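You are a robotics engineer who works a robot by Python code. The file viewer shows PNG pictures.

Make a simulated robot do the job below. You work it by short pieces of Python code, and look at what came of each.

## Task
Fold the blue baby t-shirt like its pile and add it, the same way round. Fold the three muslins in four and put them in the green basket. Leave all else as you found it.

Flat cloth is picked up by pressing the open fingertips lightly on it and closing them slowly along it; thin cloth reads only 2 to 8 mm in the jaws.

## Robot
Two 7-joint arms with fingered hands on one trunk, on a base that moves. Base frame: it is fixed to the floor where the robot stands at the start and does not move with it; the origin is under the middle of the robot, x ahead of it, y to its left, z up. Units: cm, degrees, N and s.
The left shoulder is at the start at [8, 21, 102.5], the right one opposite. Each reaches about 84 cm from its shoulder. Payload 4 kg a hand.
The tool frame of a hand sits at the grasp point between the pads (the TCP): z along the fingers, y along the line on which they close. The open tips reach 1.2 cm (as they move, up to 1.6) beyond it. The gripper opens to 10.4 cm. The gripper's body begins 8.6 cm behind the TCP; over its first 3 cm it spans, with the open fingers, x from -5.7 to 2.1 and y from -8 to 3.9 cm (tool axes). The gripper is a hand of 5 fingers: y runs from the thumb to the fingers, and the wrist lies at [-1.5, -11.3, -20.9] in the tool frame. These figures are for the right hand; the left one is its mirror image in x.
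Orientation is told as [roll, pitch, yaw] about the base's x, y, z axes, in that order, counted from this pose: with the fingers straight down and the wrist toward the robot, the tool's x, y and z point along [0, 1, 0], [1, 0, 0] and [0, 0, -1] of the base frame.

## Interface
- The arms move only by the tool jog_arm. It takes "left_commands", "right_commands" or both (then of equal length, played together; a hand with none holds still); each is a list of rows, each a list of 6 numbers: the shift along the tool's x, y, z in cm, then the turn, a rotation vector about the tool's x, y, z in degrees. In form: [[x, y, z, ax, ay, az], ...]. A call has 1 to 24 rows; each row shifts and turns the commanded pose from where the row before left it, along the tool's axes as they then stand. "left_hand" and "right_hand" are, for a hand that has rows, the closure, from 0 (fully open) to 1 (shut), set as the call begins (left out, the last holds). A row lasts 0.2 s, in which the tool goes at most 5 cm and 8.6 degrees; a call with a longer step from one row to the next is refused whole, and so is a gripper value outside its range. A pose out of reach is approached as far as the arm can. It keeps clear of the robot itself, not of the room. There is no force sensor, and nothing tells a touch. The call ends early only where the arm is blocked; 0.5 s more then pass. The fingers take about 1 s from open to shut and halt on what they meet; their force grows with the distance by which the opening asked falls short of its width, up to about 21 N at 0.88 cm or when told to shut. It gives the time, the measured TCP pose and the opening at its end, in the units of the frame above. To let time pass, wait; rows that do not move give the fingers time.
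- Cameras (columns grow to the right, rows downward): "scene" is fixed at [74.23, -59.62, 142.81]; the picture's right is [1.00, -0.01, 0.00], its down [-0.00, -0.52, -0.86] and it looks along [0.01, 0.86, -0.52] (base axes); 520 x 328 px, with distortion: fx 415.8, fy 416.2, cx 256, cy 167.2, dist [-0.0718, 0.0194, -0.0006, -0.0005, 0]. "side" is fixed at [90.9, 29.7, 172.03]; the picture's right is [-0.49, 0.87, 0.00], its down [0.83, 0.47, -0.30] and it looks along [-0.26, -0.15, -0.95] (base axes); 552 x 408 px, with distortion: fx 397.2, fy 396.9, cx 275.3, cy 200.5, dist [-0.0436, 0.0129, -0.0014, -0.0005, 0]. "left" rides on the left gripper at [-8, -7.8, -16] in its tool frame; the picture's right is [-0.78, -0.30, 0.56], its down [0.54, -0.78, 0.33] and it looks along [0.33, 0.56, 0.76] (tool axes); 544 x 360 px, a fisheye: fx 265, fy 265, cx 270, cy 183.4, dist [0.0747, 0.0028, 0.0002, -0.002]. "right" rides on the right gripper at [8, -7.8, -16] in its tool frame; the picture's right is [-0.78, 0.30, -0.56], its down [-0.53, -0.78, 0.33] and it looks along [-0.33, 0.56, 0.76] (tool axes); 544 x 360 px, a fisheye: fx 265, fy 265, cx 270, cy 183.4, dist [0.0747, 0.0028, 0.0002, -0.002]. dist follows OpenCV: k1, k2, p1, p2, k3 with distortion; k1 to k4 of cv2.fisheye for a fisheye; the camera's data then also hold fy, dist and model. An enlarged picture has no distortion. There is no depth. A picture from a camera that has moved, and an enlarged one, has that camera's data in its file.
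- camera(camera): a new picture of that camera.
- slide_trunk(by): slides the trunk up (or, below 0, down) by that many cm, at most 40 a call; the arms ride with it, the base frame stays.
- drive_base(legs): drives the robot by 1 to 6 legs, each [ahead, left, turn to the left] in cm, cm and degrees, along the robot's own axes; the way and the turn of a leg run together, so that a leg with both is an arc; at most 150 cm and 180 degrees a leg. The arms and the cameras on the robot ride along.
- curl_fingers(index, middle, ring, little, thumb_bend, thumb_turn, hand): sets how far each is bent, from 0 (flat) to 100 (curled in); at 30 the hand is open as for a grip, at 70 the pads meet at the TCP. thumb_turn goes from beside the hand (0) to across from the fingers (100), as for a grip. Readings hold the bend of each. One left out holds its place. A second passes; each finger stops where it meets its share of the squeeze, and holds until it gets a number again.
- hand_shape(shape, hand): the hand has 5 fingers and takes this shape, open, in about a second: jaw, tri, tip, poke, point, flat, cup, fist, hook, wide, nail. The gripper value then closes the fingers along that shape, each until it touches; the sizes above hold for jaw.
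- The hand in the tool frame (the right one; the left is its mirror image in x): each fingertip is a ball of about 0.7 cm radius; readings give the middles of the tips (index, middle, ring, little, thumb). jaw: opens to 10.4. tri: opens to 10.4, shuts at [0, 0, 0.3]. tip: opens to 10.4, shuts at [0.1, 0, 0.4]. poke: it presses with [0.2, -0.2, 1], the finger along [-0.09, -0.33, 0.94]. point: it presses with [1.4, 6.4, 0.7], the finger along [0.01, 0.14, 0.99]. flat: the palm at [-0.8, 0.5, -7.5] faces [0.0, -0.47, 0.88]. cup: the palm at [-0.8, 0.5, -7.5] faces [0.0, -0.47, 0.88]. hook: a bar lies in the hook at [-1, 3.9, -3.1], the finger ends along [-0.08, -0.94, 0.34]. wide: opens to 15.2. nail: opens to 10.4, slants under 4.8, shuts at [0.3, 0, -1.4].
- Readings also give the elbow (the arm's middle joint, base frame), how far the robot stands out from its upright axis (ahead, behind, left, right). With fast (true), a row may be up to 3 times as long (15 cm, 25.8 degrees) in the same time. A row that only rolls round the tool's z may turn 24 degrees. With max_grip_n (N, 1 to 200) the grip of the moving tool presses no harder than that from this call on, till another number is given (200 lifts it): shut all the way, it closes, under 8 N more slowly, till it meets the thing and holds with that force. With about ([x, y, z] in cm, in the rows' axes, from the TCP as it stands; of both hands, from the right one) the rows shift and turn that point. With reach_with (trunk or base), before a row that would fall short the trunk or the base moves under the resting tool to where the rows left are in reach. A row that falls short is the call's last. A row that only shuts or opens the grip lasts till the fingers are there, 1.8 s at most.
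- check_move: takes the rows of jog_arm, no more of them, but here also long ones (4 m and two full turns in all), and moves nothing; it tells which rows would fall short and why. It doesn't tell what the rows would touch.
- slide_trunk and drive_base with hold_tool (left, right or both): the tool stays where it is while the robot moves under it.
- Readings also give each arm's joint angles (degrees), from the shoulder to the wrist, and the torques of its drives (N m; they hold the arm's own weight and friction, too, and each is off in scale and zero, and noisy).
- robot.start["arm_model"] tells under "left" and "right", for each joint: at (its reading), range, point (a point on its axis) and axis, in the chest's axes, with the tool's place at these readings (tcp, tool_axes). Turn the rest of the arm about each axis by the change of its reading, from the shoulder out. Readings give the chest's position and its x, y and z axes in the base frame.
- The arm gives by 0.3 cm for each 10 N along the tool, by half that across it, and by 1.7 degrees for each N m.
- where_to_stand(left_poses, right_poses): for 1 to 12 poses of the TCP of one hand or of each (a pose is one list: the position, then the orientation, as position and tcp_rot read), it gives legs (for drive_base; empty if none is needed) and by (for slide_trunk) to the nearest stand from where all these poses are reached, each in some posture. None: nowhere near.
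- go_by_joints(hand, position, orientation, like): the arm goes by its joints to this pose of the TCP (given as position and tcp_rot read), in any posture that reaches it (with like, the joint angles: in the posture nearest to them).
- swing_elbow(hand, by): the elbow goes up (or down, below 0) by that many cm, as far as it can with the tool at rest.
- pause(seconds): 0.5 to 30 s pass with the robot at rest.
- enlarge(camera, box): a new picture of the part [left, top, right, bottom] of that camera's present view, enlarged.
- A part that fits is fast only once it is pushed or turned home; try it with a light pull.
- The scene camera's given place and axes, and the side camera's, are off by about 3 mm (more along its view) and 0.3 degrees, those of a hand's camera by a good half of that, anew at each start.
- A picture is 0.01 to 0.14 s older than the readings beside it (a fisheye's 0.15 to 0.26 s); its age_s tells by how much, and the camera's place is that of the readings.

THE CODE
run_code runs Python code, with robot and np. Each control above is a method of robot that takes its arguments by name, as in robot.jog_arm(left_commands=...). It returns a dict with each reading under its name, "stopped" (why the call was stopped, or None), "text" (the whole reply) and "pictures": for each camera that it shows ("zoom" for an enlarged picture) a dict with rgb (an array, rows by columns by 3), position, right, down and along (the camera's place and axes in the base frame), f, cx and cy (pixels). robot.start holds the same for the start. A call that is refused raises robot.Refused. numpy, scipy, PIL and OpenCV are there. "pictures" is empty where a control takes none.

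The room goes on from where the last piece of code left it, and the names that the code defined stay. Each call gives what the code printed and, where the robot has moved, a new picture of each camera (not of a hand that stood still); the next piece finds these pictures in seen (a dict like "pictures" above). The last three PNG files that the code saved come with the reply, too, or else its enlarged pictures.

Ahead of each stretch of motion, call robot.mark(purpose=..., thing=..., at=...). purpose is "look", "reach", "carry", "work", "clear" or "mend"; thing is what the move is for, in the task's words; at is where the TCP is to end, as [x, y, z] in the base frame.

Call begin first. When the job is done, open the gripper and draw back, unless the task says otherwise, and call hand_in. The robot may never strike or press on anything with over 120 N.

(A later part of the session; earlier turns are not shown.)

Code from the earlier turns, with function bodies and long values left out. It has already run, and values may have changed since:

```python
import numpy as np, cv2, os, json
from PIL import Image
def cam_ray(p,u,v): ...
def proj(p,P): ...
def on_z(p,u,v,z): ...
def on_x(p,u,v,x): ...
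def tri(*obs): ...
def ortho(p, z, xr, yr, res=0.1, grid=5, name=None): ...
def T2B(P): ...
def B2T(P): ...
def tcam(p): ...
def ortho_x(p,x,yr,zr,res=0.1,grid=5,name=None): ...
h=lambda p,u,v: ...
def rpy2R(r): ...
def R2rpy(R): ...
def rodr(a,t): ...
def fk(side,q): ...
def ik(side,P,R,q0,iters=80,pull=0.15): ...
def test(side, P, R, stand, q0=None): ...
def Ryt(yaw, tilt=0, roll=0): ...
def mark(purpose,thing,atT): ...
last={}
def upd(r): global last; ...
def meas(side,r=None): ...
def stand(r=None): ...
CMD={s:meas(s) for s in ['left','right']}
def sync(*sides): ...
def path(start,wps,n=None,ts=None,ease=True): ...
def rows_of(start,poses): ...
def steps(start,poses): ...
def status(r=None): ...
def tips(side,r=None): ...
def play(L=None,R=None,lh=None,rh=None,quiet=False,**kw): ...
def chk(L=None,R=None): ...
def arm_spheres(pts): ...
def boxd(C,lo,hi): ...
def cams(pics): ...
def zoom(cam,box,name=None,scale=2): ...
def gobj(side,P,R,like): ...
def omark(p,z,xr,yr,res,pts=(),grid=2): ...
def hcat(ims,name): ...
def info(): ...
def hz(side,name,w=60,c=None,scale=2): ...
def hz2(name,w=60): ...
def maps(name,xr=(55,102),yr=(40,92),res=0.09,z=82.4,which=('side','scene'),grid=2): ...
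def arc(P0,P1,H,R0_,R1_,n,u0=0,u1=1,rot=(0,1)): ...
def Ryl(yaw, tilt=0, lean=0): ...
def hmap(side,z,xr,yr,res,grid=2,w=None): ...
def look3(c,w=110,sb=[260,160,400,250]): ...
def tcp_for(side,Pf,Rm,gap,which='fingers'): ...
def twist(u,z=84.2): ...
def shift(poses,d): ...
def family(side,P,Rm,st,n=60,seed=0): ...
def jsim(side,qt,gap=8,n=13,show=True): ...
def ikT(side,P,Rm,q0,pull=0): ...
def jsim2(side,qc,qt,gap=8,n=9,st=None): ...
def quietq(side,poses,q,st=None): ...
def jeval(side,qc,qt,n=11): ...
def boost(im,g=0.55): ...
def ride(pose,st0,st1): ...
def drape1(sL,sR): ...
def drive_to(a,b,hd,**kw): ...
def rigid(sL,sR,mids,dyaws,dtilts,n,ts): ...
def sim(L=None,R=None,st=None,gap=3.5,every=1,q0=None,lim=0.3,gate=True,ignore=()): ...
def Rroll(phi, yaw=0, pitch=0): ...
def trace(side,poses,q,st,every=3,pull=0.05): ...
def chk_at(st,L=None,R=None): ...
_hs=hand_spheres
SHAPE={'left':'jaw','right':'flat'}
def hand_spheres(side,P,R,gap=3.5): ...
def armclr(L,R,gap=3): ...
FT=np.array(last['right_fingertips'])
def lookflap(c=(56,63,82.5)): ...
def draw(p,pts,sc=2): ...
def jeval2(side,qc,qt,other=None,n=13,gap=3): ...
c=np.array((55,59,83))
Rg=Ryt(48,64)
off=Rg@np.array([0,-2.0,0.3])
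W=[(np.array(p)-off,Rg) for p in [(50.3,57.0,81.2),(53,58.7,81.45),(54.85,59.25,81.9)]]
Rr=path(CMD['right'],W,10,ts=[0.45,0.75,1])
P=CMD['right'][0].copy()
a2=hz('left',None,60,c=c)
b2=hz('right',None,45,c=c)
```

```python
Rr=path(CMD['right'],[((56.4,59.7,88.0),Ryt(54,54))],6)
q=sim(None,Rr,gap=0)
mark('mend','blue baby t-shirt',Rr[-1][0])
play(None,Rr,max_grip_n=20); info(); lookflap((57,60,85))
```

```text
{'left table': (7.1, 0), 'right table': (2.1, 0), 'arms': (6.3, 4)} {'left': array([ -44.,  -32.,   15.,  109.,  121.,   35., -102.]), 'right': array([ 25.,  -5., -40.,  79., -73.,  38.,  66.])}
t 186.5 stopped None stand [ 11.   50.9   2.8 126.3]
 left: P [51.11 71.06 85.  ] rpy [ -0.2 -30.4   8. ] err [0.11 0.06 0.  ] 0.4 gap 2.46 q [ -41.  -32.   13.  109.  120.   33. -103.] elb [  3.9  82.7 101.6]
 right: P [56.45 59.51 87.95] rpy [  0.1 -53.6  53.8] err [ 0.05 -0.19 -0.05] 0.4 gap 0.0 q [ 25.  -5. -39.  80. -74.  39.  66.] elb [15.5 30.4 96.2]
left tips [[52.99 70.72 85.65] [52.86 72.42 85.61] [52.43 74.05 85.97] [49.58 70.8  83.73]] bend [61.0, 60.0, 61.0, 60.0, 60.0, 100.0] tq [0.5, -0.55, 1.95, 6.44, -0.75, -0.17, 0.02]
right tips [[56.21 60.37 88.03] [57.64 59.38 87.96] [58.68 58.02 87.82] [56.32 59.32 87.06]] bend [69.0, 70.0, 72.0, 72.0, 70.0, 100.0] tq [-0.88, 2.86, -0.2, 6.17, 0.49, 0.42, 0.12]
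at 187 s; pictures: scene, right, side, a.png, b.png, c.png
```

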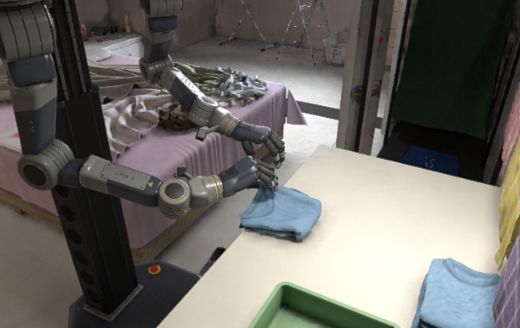

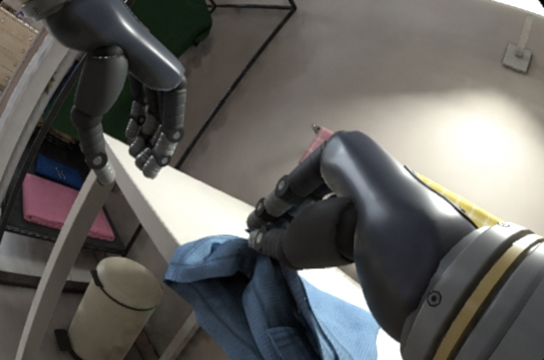

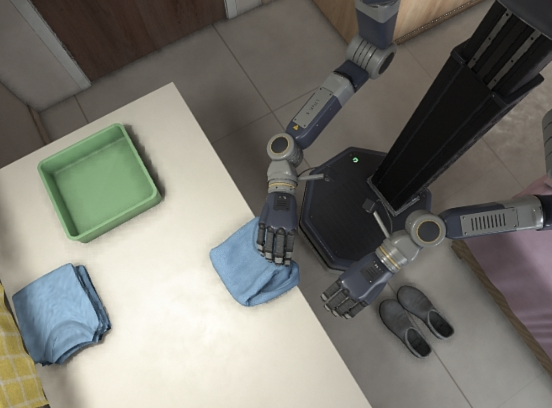

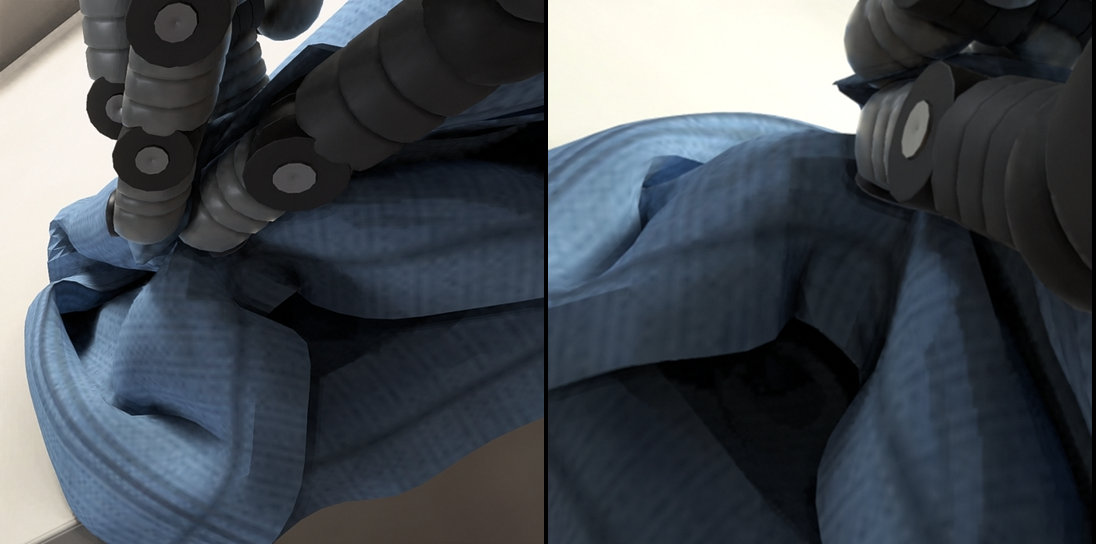

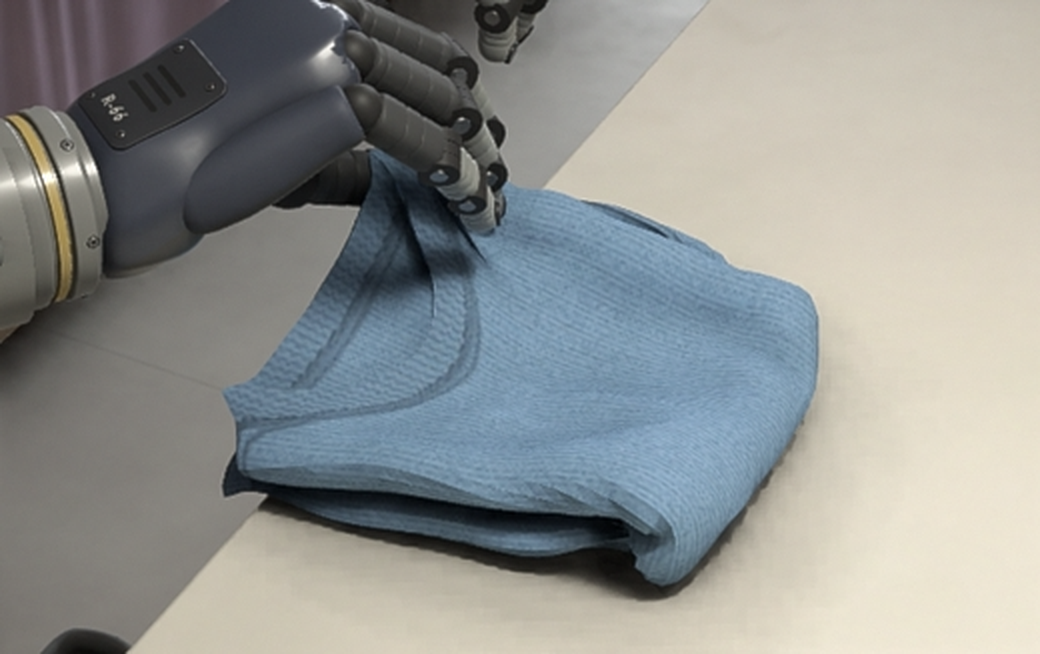

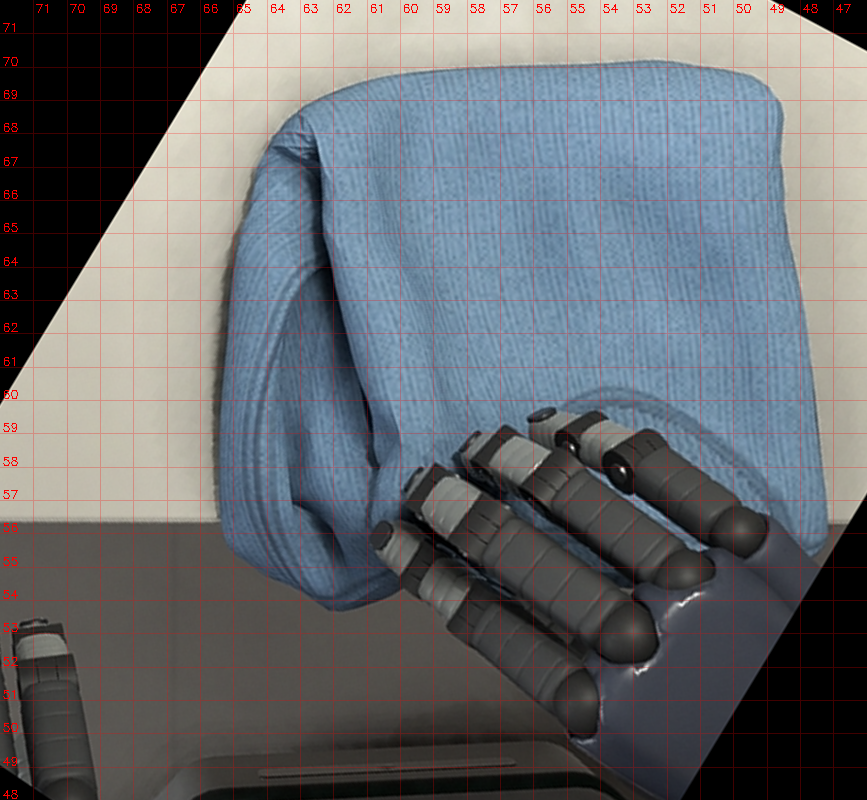

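```python
mark('mend','blue baby t-shirt',CMD['right'][0])
upd(robot.curl_fingers(middle=55,ring=55,little=55,hand='right')); status(); info(); lookflap((57,60,85))
```

```text
t 188.0 stopped None stand [ 11.   50.9   2.8 126.3]
 left: P [51.11 71.06 85.  ] rpy [ -0.2 -30.4   8. ] err [0.11 0.06 0.  ] 0.4 gap 2.46 q [ -41.  -32.   13.  109.  120.   33. -103.] elb [  3.9  82.7 101.6]
 right: P [56.46 59.52 87.94] rpy [  0.1 -53.7  53.8] err [ 0.06 -0.18 -0.06] 0.3 gap 0.65 q [ 25.  -5. -39.  80. -74.  39.  66.] elb [15.5 30.4 96.2]
left tips [[52.99 70.72 85.65] [52.86 72.42 85.61] [52.43 74.05 85.97] [49.58 70.8  83.73]] bend [61.0, 60.0, 61.0, 60.0, 60.0, 100.0] tq [0.67, -0.42, 1.93, 6.84, -0.74, -0.2, 0.01]
right tips [[55.89 59.68 87.49] [58.5  60.53 89.83] [59.2  58.95 89.67] [57.14 59.6  89.21]] bend [73.0, 54.0, 60.0, 59.0, 72.0, 100.0] tq [-0.71, 1.9, -0.06, 5.84, 0.56, 0.55, 0.06]
at 188 s; pictures: scene, right, side, a.png, b.png, c.png
```

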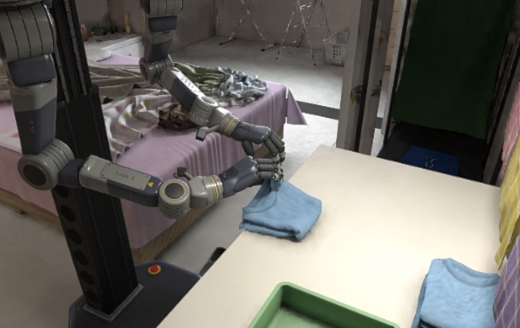

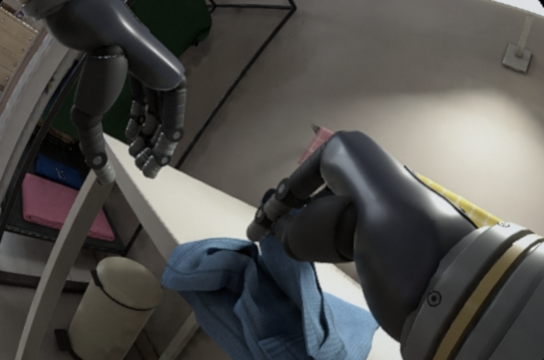

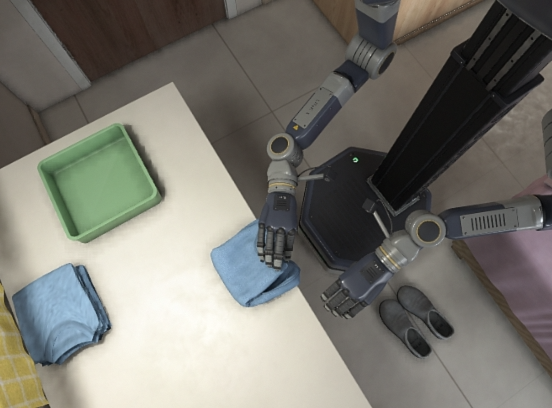

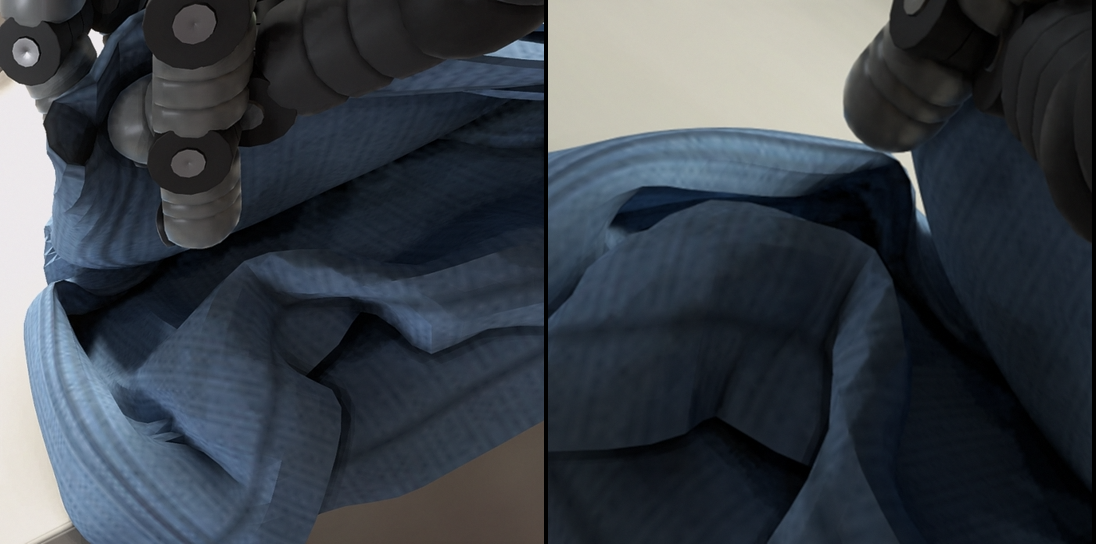

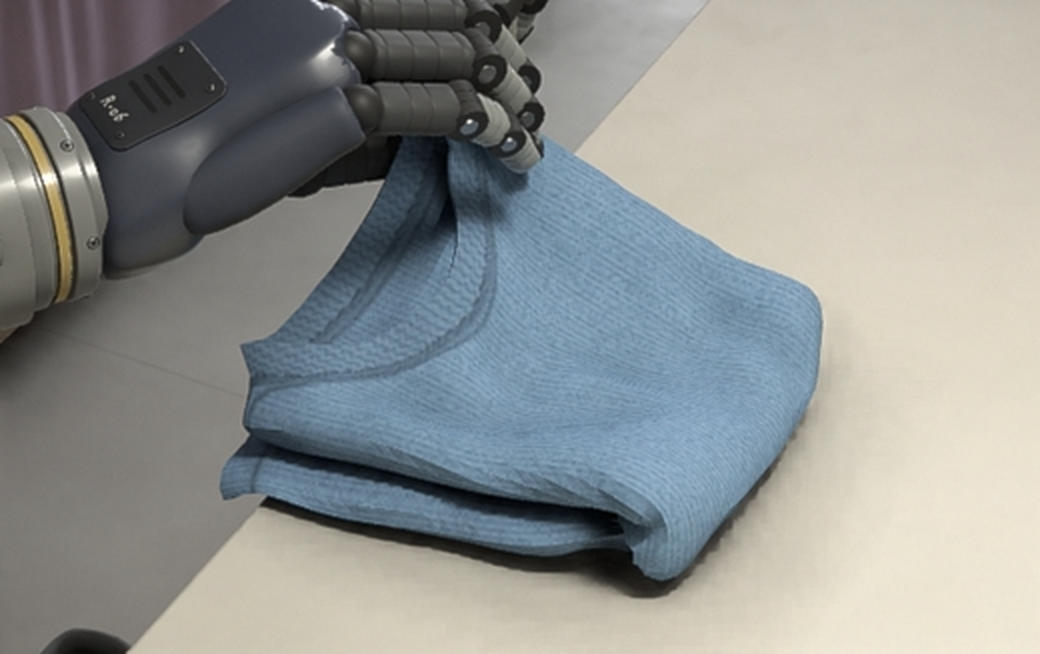

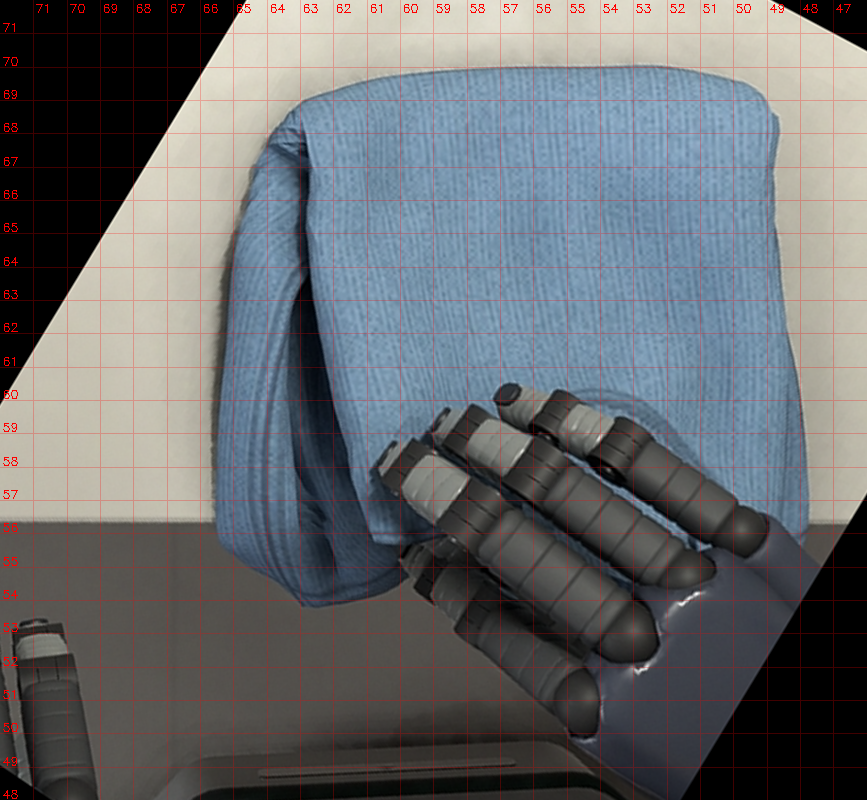

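```python
pin_t=np.array([-0.45,1.9,0.35])   # pinch point in the right tool frame now
R2=Ryt(72,30); Pn=np.array([61.2,57.6,92.8])
print('pinch now',CMD['right'][0]+CMD['right'][1]@pin_t)
Rr=path(CMD['right'],[(Pn-R2@pin_t,R2)],8)
q=sim(None,Rr,gap=1)
mark('mend','blue baby t-shirt',Rr[-1][0])
play(None,Rr); info()
def look2():
    a2=hz('left',None,110,c=np.array([58,60,85])); b2=hz('right',None,90,c=np.array([58,60,85])); hcat([a2['rgb'],b2['rgb']],'a.png')
    s=zoom('scene',[225,140,335,250],'b.png')
    zs=zoom('side',[205,215,335,320]); Image.fromarray(omark(zs,83,(48,74),(46,72),0.03,[],1)).save('c.png'); return a2,b2,s,zs
a2,b2,s,zs=look2()
```

```text
pinch now [57.6 60.6 89.3]
{'left table': (7.2, 7), 'right table': (5.0, 0), 'arms': (6.7, 0)} {'left': array([ -45.,  -32.,   15.,  109.,  121.,   35., -102.]), 'right': array([  24.,   21.,  -41.,   83., -110.,   60.,  117.])}
t 190.1 stopped None stand [ 11.2  50.9   2.8 126. ]
 left: P [51.13 71.04 85.01] rpy [ -0.2 -30.4   8. ] err [0.13 0.04 0.01] 0.4 gap 2.46 q [ -41.  -32.   13.  109.  120.   33. -103.] elb [  3.6  83.  101.7]
 right: P [60.21 55.9  92.05] rpy [ -0.2 -29.7  72.2] err [ 0.   -0.11 -0.1 ] 0.4 gap 0.72 q [  24.   21.  -41.   84. -110.   61.  117.] elb [27.7 25.5 97.5]
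left tips [[53.01 70.7  85.66] [52.88 72.4  85.62] [52.45 74.03 85.98] [49.6  70.78 83.74]] bend [61.0, 60.0, 61.0, 60.0, 60.0, 100.0] tq [0.38, -0.97, 2.27, 6.8, -0.73, -0.15, 0.03]
right tips [[59.57 55.72 91.72] [62.01 58.06 92.96] [63.54 57.32 93.34] [61.03 56.58 93.18]] bend [73.0, 54.0, 55.0, 55.0, 74.0, 100.0] tq [-0.11, 6.2, 1.81, 5.43, 0.71, -0.64, 0.1]
at 190 s; pictures: scene, right, side, a.png, b.png, c.png
```

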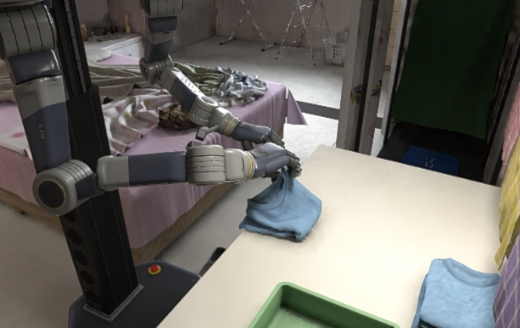

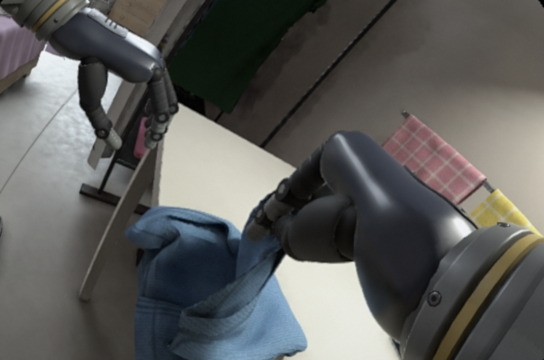

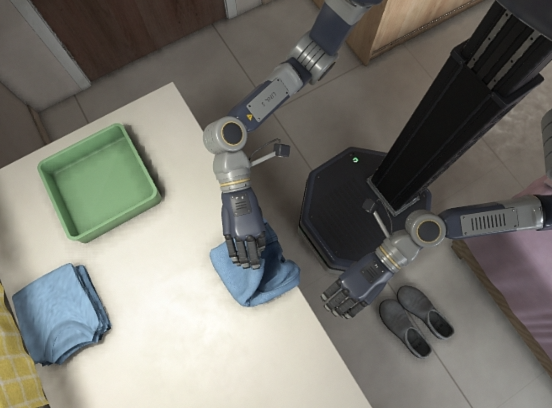

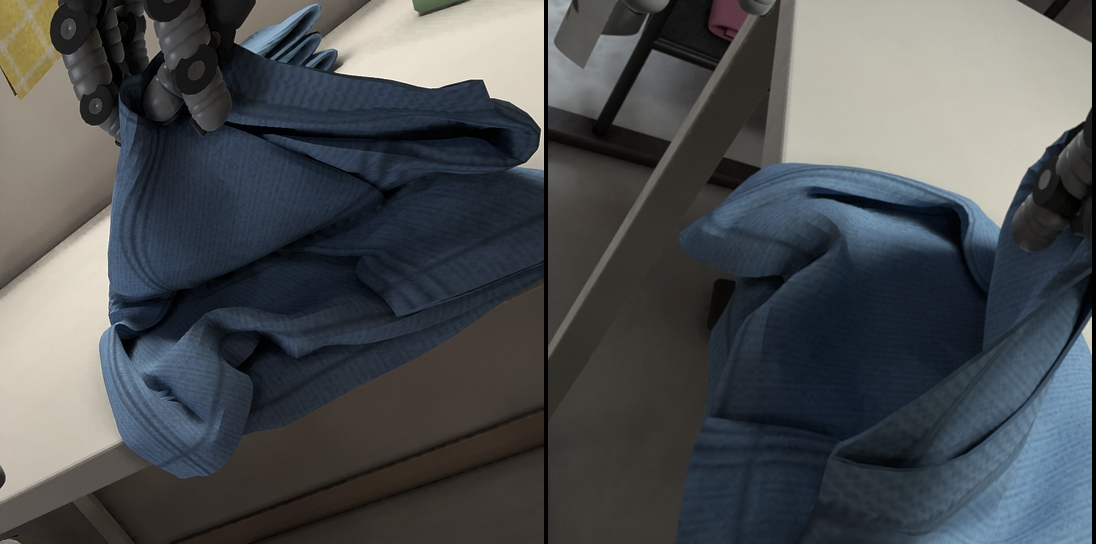

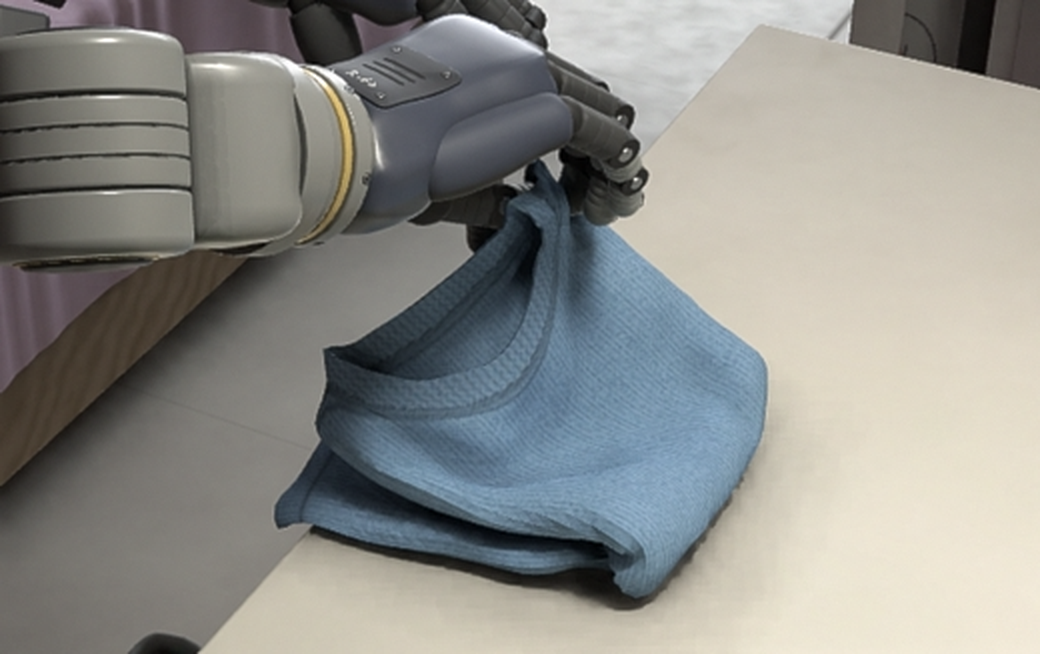

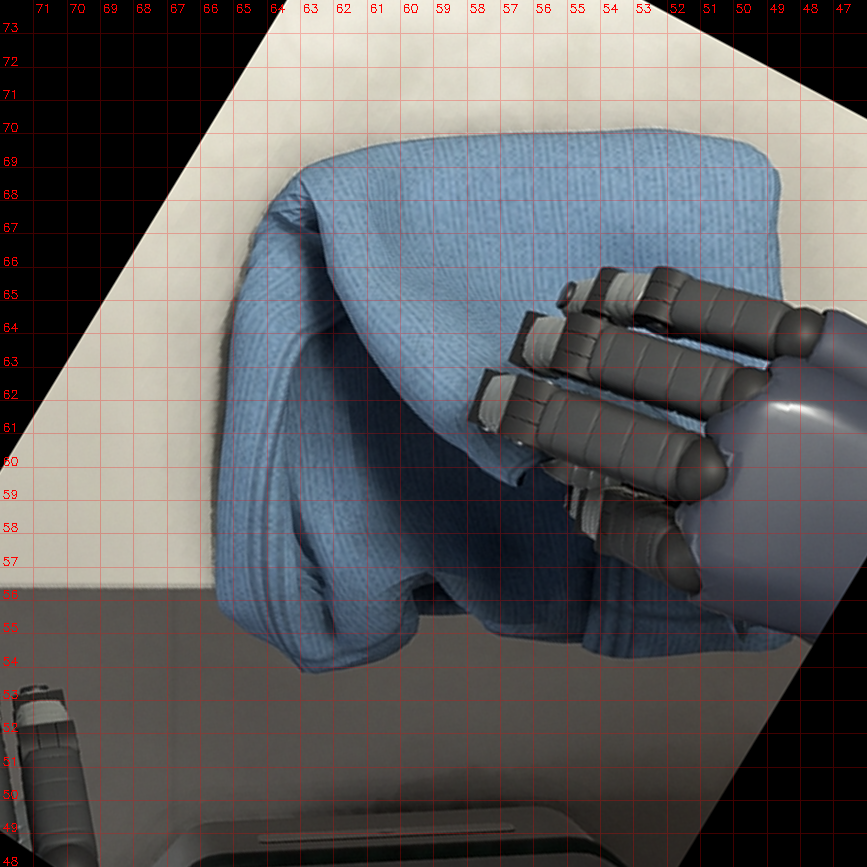

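```python
c=np.array([56,62.5,83]); a3=hz('left','a.png',55,c=c); b3=hz('right','b.png',45,c=c); zs=zoom('side',[262,245,312,295],'c.png')
```

```text
at 190 s; pictures: a.png, b.png, c.png
```

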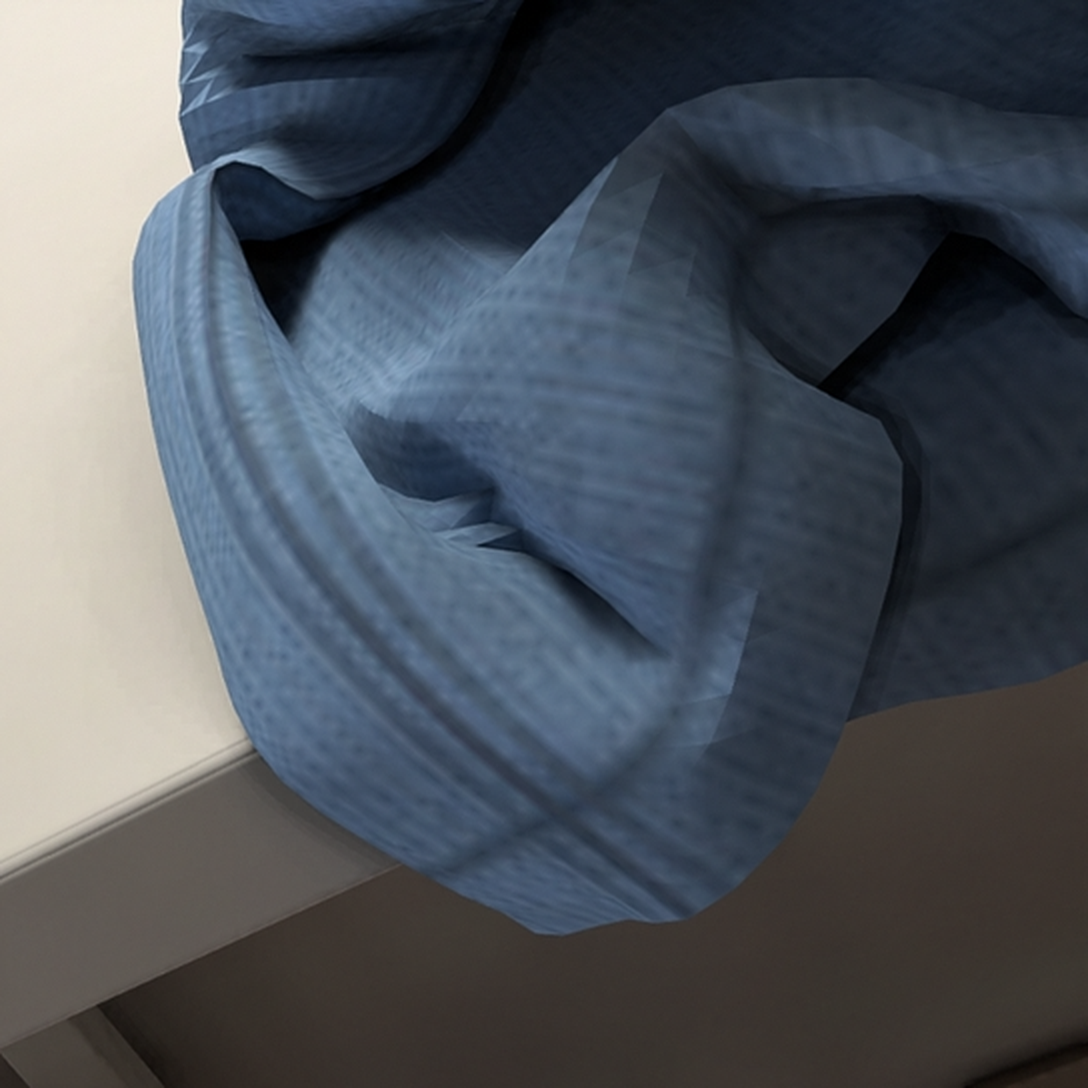

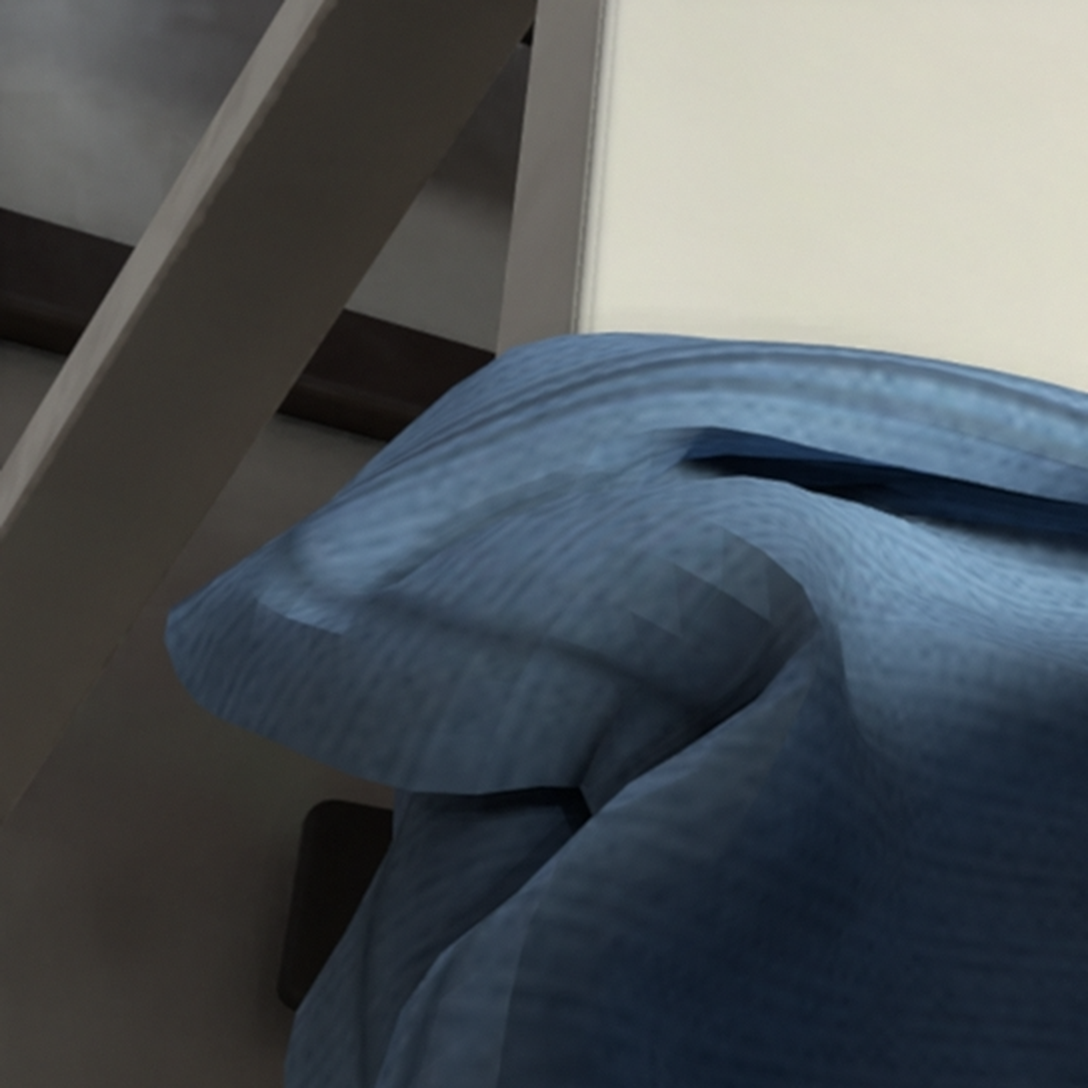

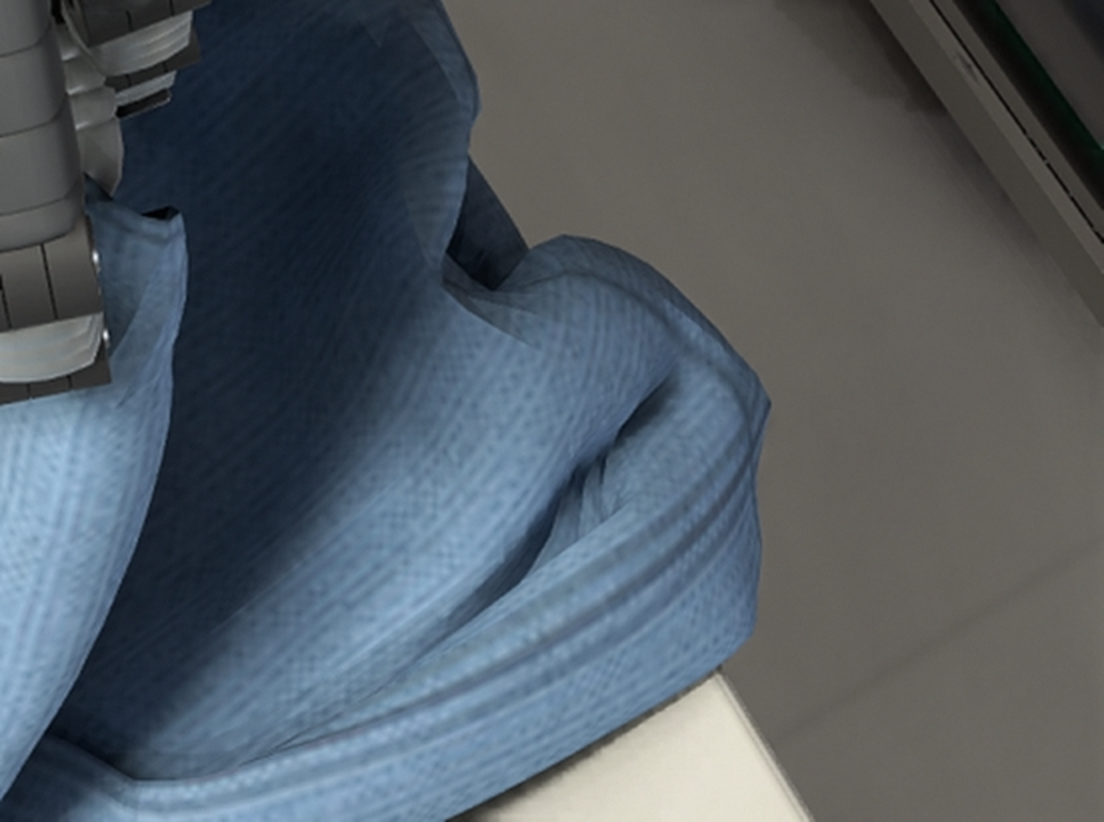

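```python
print('seam end',tri(h(a3,685,918),h(b3,168,612),h(zs,770,402)))
print('seam x hem stitch',tri(h(a3,560,810),h(b3,292,530),h(zs,750,455)))
print('valley end',tri(h(a3,668,655),h(b3,375,592),h(zs,672,378)))
print('pleat apex',tri(h(a3,668,112),h(b3,805,595),h(zs,443,280)))
print('pleat edge',tri(h(a3,880,420),h(b3,480,795),h(zs,565,236)))
print('notch',tri(h(a3,822,385),h(b3,580,788)))
print('kink',tri(h(a3,225,162),h(zs,135,780)))
for u,v in [(640,548),(500,635),(350,712)]:
    print('seam',[(z,(proj(a3,on_z(zs,u/2,v/2,z))[0]*2).round().tolist()) for z in (83,84,85)],on_z(zs,u/2,v/2,84))
```

```text
seam end (array([53.4, 62.6, 80.3]), [0.14, 0.17, 0.12])
seam x hem stitch (array([54.2, 63.1, 81.3]), [0.22, 0.26, 0.19])
valley end (array([54.6, 61.7, 82.2]), [0.17, 0.16, 0.17])
pleat apex (array([56.9, 59.5, 85.7]), [0.08, 0.19, 0.17])
pleat edge (array([55.2, 59.4, 83. ]), [0.1, 0.19, 0.23])
notch (array([56.1, 59.5, 83. ]), [0.05, 0.05])
kink (array([63.8, 63. , 84.8]), [0.12, 0.12])
seam [(83, [365.0, 606.0]), (84, [306.0, 530.0]), (85, [245.0, 453.0])] [56.5 63.7 84. ]
seam [(83, [326.0, 495.0]), (84, [271.0, 426.0]), (85, [215.0, 355.0])] [58.7 63.8 84. ]
seam [(83, [308.0, 392.0]), (84, [257.0, 327.0]), (85, [205.0, 261.0])] [60.9 63.6 84. ]
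at 190 s; pictures: none, as the robot has not moved
```

```python
mark('mend','blue baby t-shirt',(57,65,81))
upd(robot.hand_shape(shape='flat',hand='left')); SHAPE['left']='flat'
FL=FT*[-1,1,1]
Ri=rodr([1,0,0],np.radians(-6))@Ryt(2,22)      # outer fingers a little lower, thumb higher
def Pi(p,R=None): return np.array(p,float)-(Ri if R is None else R)@FL[0]
print((FL@Ri.T+Pi((64.3,64,84.1))).round(2))
Lp=path(CMD['left'],[(Pi((63.5,68,88)),Ri),(Pi((64.3,64.3,86.6)),Ri)],8)
L2=path(Lp[-1],[(Pi((64.3,64.0,84.3)),Ri),(Pi((64.3,58.7,84.1)),Ri)],10)
q=trace('left',Lp+L2,np.array(last['left_joint angles']),stand(),3)
q=sim(Lp+L2,None,gap=1)
play(Lp,None); info(); a2,b2,s,zs=look2()
```

```text
[[64.3 64.  84.1]
 [65.4 66.3 83.8]
 [64.4 68.4 83.6]
 [61.6 70.6 83.7]
 [59.9 61.1 85. ]]
   l 0 [51.8 70.9 84.6] q [ -43.  -30.   17.  108.  127.   32. -107.] mg 36 err 0.0 elb [  5.  83. 101.] wr [32. 70. 97.]
   l 3 [54.9 69.1 82.6] q [ -59.  -26.   32.  103.  149.   31. -121.] mg 15 err 0.0 elb [  9.  84. 100.] wr [36. 71. 97.]
   l 6 [56.2 65.6 80.9] q [ -68.  -21.   37.   98.  148.   33. -119.] mg 16 err 0.0 elb [12. 83. 99.] wr [38. 68. 96.]
   l 9 [56.3 64.5 79.2] q [ -69.  -19.   36.   94.  143.   32. -114.] mg 21 err 0.0 elb [12. 82. 98.] wr [38. 67. 94.]
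   l 12 [56.3 63.6 78.3] q [ -69.  -18.   34.   92.  139.   32. -111.] mg 25 err 0.0 elb [13. 81. 98.] wr [38. 66. 93.]
   l 15 [56.3 60.7 78.2] q [ -68.  -14.   31.   90.  135.   35. -109.] mg 29 err 0.0 elb [13. 80. 97.] wr [38. 63. 93.]
   l 17 [56.3 59.  78.2] q [ -68.  -12.   29.   89.  133.   37. -108.] mg 31 err 0.0 elb [14. 79. 97.] wr [38. 61. 93.]
{'left margin': (14.0, 4), 'left table': (1.4, 17), 'arms': (4.5, 17)} {'left': array([ -65.,  -12.,   27.,   89.,  133.,   36., -109.]), 'right': array([  31.,   24.,  -52.,   84., -107.,   57.,  119.])}
t 193.5 stopped None stand [ 11.2  50.9   2.8 126. ]
 left: P [56.38 64.73 80.8 ] rpy [ -6.2 -21.9   4.3] err [0.1  0.11 0.14] 0.3 gap 0.0 q [ -57.  -17.   29.   97.  147.   32. -124.] elb [10.9 80.1 98.1]
 right: P [60.2  55.85 92.06] rpy [ -0.2 -29.8  72. ] err [-0.01 -0.16 -0.09] 0.3 gap 0.72 q [  24.   21.  -41.   85. -110.   61.  117.] elb [27.9 25.5 97.5]
left tips [[64.38 64.5  86.72] [65.52 66.72 86.32] [64.31 68.77 86.24] [60.02 61.58 87.62]] bend [0.0, 0.0, 0.0, 0.0, 70.0, 0.0] tq [0.6, 1.78, 1.92, 6.55, -0.65, -0.63, 0.03]
right tips [[59.56 55.67 91.73] [62.01 58.01 92.97] [63.53 57.26 93.36] [61.02 56.52 93.2 ]] bend [73.0, 54.0, 55.0, 55.0, 74.0, 100.0] tq [-0.77, 6.57, 1.52, 5.31, 0.74, -0.74, 0.06]
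at 193 s; pictures: scene, left, side, a.png, b.png, c.png
```

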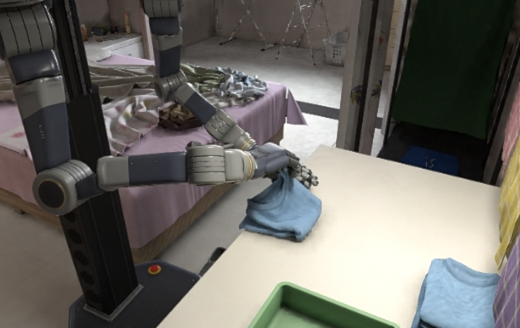

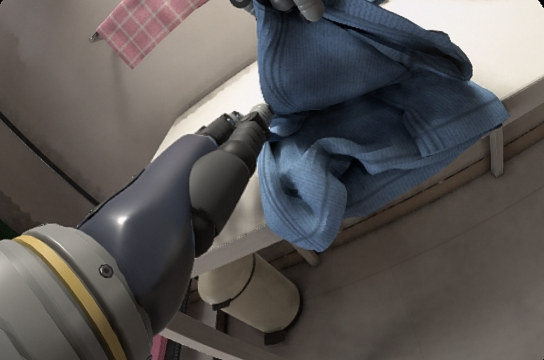

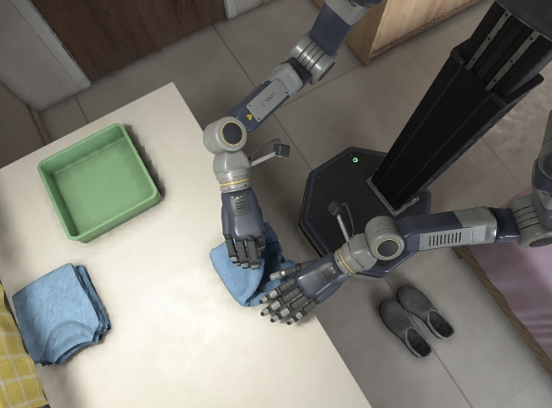

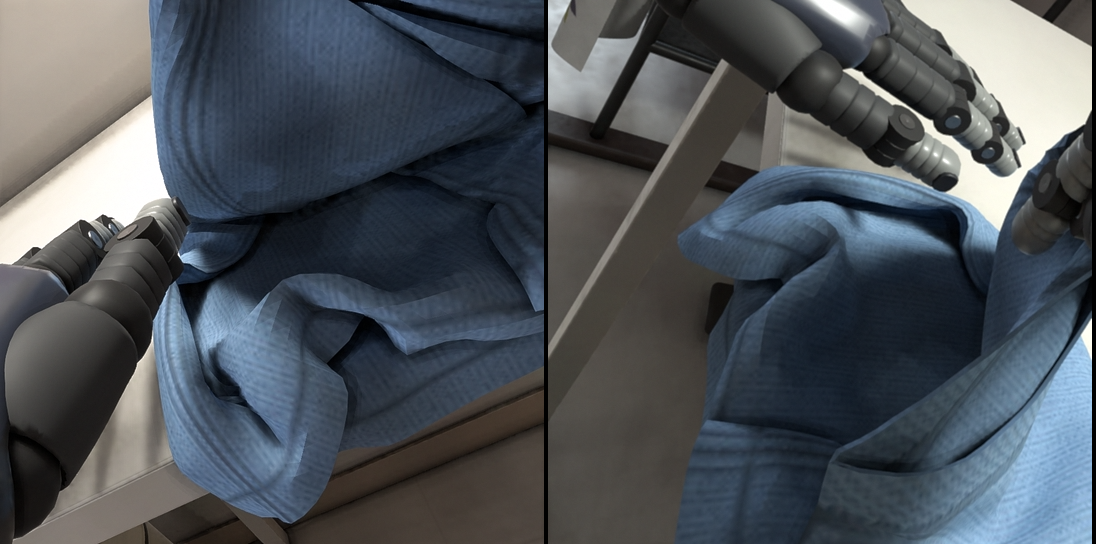

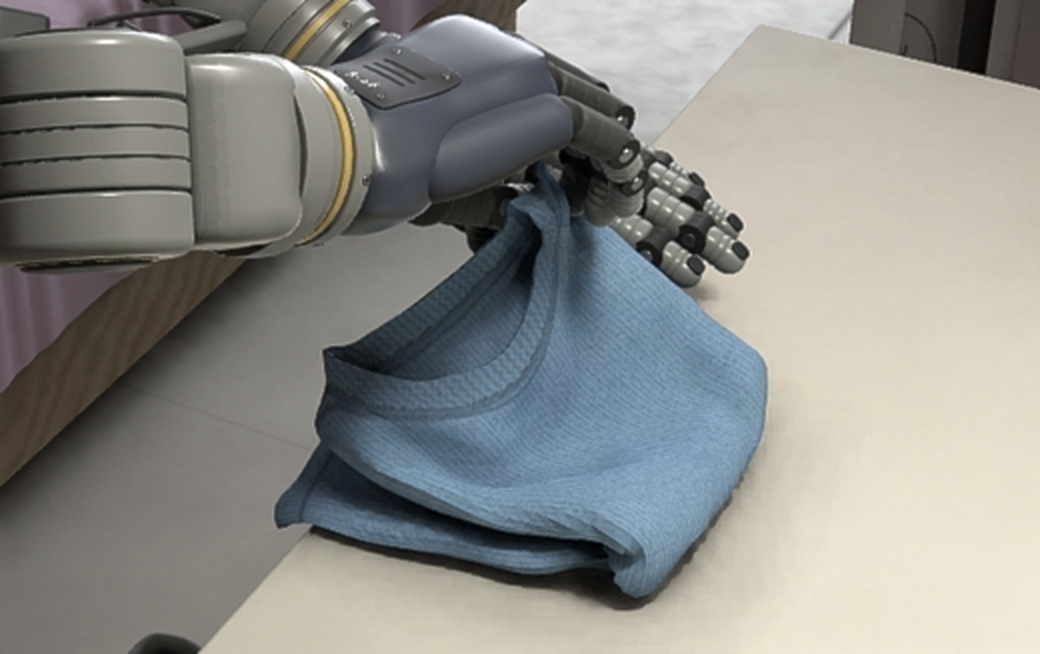

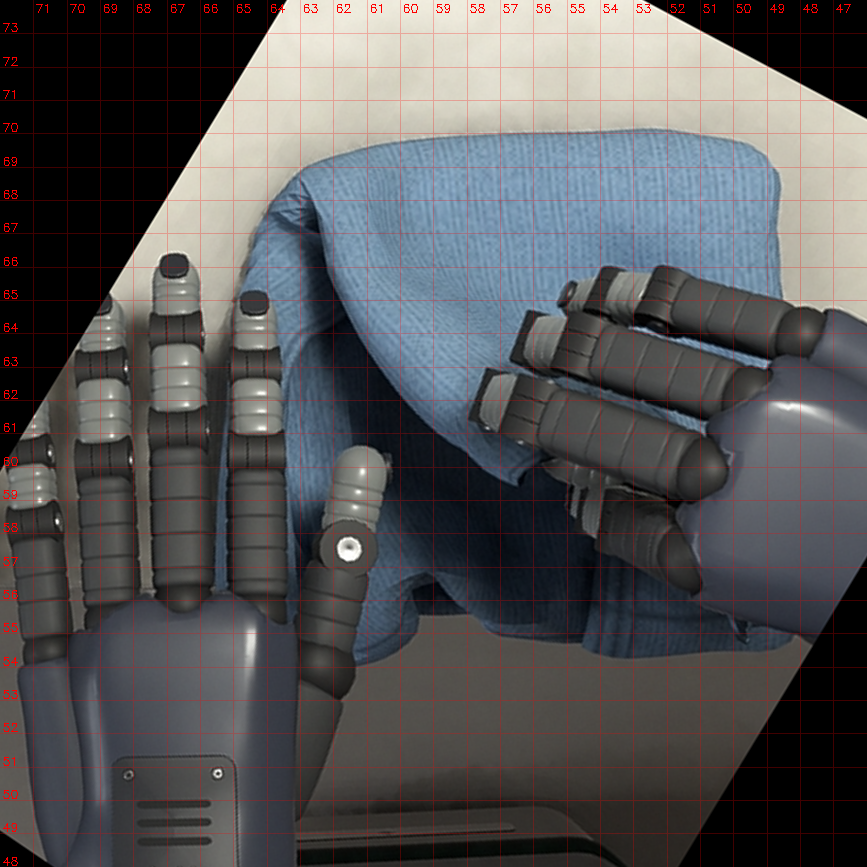

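```python
def ray_at_b(p,u,v,b):
    o,r=cam_ray(p,u,v); return o+r*(b-o[1])/r[1]
P,Rm=meas('left')
for nm,u,v,b_ in [('idx tip',455,163,64.5),('idx DIP',441,152,64.4),('idx PIP',407,118,64.35),('idx MCP',335,52,64.2),('th tip',395,170,61.55),('th IP',352,140,61.7),('th MCP',267,82,62.4),('thenar bottom',205,72,63.3),('thenar bottom2',140,25,64)]:
    X=ray_at_b(b2,u,v,b_); print(nm,X.round(1),(Rm.T@(X-P)).round(1))
```

```text
idx tip [63.8 64.5 87.3] [-1.1  9.3 -3.2]
idx DIP [62.7 64.4 87.6] [-1.2  8.4 -3.9]
idx PIP [60.3 64.4 88.6] [-1.3  6.5 -5.7]
idx MCP [56.1 64.2 90.2] [-1.5  3.2 -8.7]
th tip [59.6 61.6 88.2] [-4.   5.5 -5.3]
th IP [57.5 61.7 88.7] [-3.8  3.8 -6.6]
th MCP [54.2 62.4 89.1] [-3.1  0.9 -8.4]
thenar bottom [52.6 63.3 88. ] [-2.  -0.9 -7.9]
thenar bottom2 [50.4 64.  88.3] [-1.3 -2.8 -9.1]
at 193 s; pictures: none, as the robot has not moved
```

```python
Ri=Ryt(8,30)
def Pth(p,R=None): return np.array(p,float)-(Ri if R is None else R)@FL[4]
print((FL@Ri.T+Pth((61.6,64.1,84.25))).round(2))
Lp=path(CMD['left'],[(Pth((61.4,64.5,86.6)),Ri),(Pth((61.6,64.0,84.5)),Ri),(Pth((61.6,62.5,84.15)),Ri),(Pth((61.6,58.7,84.1)),Ri)],18,ts=[0.27,0.48,0.65,1])
q=sim(Lp,None,gap=1)
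mark('mend','blue baby t-shirt',Lp[-1][0])
play(Lp,None); info(); a2,b2,s,zs=look2()
```

```text
[[65.8 67.6 84.3]
 [66.6 70.  84.4]
 [65.3 72.  84.3]
 [62.4 73.8 84.2]
 [61.6 64.1 84.2]]
{'left margin': (19.7, 0), 'left table': (0.1, 12), 'arms': (5.0, 0)} {'left': array([-51.,  -8.,  16.,  81., 108.,  37., -91.]), 'right': array([  31.,   24.,  -52.,   84., -107.,   57.,  119.])}
Traceback (most recent call last):
  File "code130", line 5, in <module>
    q=sim(Lp,None,gap=1)
  File "code88", line 12, in sim
    if bad and gate: raise RuntimeError(f'clearance {bad}')
                     ^^^^^^^^^^^^^^^^^^^^^^^^^^^^^^^^^^^^^^
RuntimeError: clearance {'left table': (0.1, 12)}
at 193 s; pictures: none, as the robot has not moved
```

```python
def hand_spheres(side,P,R,gap=3.5):
    if SHAPE[side]=='jaw': return _hs(side,P,R,gap)
    S=[(tuple(t),0.75) for t in FT]+[((3.8,3.8,-6.1),0.95),((3.1,0.9,-7.9),1.25),((1.8,-1.8,-9.6),1.9),((1.3,6.5,-5.2),1.0),((-1.1,7,-5.0),1.0),((-3.3,6.5,-5.2),1.0),((-5.3,5,-6),1.0),
       ((0.8,2.5,-8.6),1.6),((-3.8,2.2,-8.8),1.8),((-1.7,-2.5,-11.5),3.6),((-1.5,-6.5,-16),4.2),((-1.5,-11.3,-20.9),4.8),((8,-7.8,-17),3.0),((4,-9.5,-19),2.0)]
    C=np.array([c for c,_ in S],float); rr=np.array([r for _,r in S])
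    if side=='left': C[:,0]*=-1
    return C@R.T+P,rr
q=sim(Lp,None,gap=1)
mark('mend','blue baby t-shirt',Lp[-1][0])
play(Lp,None); info(); a2,b2,s,zs=look2()
```

```text
{'left margin': (19.7, 0), 'left table': (1.3, 17), 'arms': (4.9, 0)} {'left': array([-51.,  -8.,  16.,  81., 108.,  37., -91.]), 'right': array([  31.,   24.,  -52.,   84., -107.,   57.,  119.])}
t 197.5 stopped None stand [ 11.2  50.9   2.8 126. ]
 left: P [58.68 62.47 77.22] rpy [  0.  -30.1   8. ] err [0.12 0.07 0.01] 0.1 gap 0.0 q [-51.  -8.  16.  81. 108.  38. -91.] elb [13.3 76.3 96.9]
 right: P [60.2  55.85 92.07] rpy [ -0.2 -29.8  72. ] err [-0.01 -0.16 -0.08] 0.3 gap 0.72 q [  24.   21.  -41.   85. -110.   61.  117.] elb [27.9 25.5 97.5]
left tips [[65.85 62.36 84.12] [66.76 64.72 84.12] [65.33 66.63 84.09] [61.79 58.92 84.11]] bend [0.0, 0.0, 0.0, 0.0, 70.0, 0.0] tq [0.34, 4.06, 1.14, 6.71, -0.8, 0.16, 0.03]
right tips [[59.56 55.67 91.74] [62.01 58.01 92.98] [63.53 57.26 93.37] [61.02 56.52 93.21]] bend [73.0, 54.0, 55.0, 55.0, 74.0, 100.0] tq [-0.77, 6.42, 1.64, 5.22, 0.77, -0.7, 0.05]
at 197 s; pictures: scene, left, side, a.png, b.png, c.png
```

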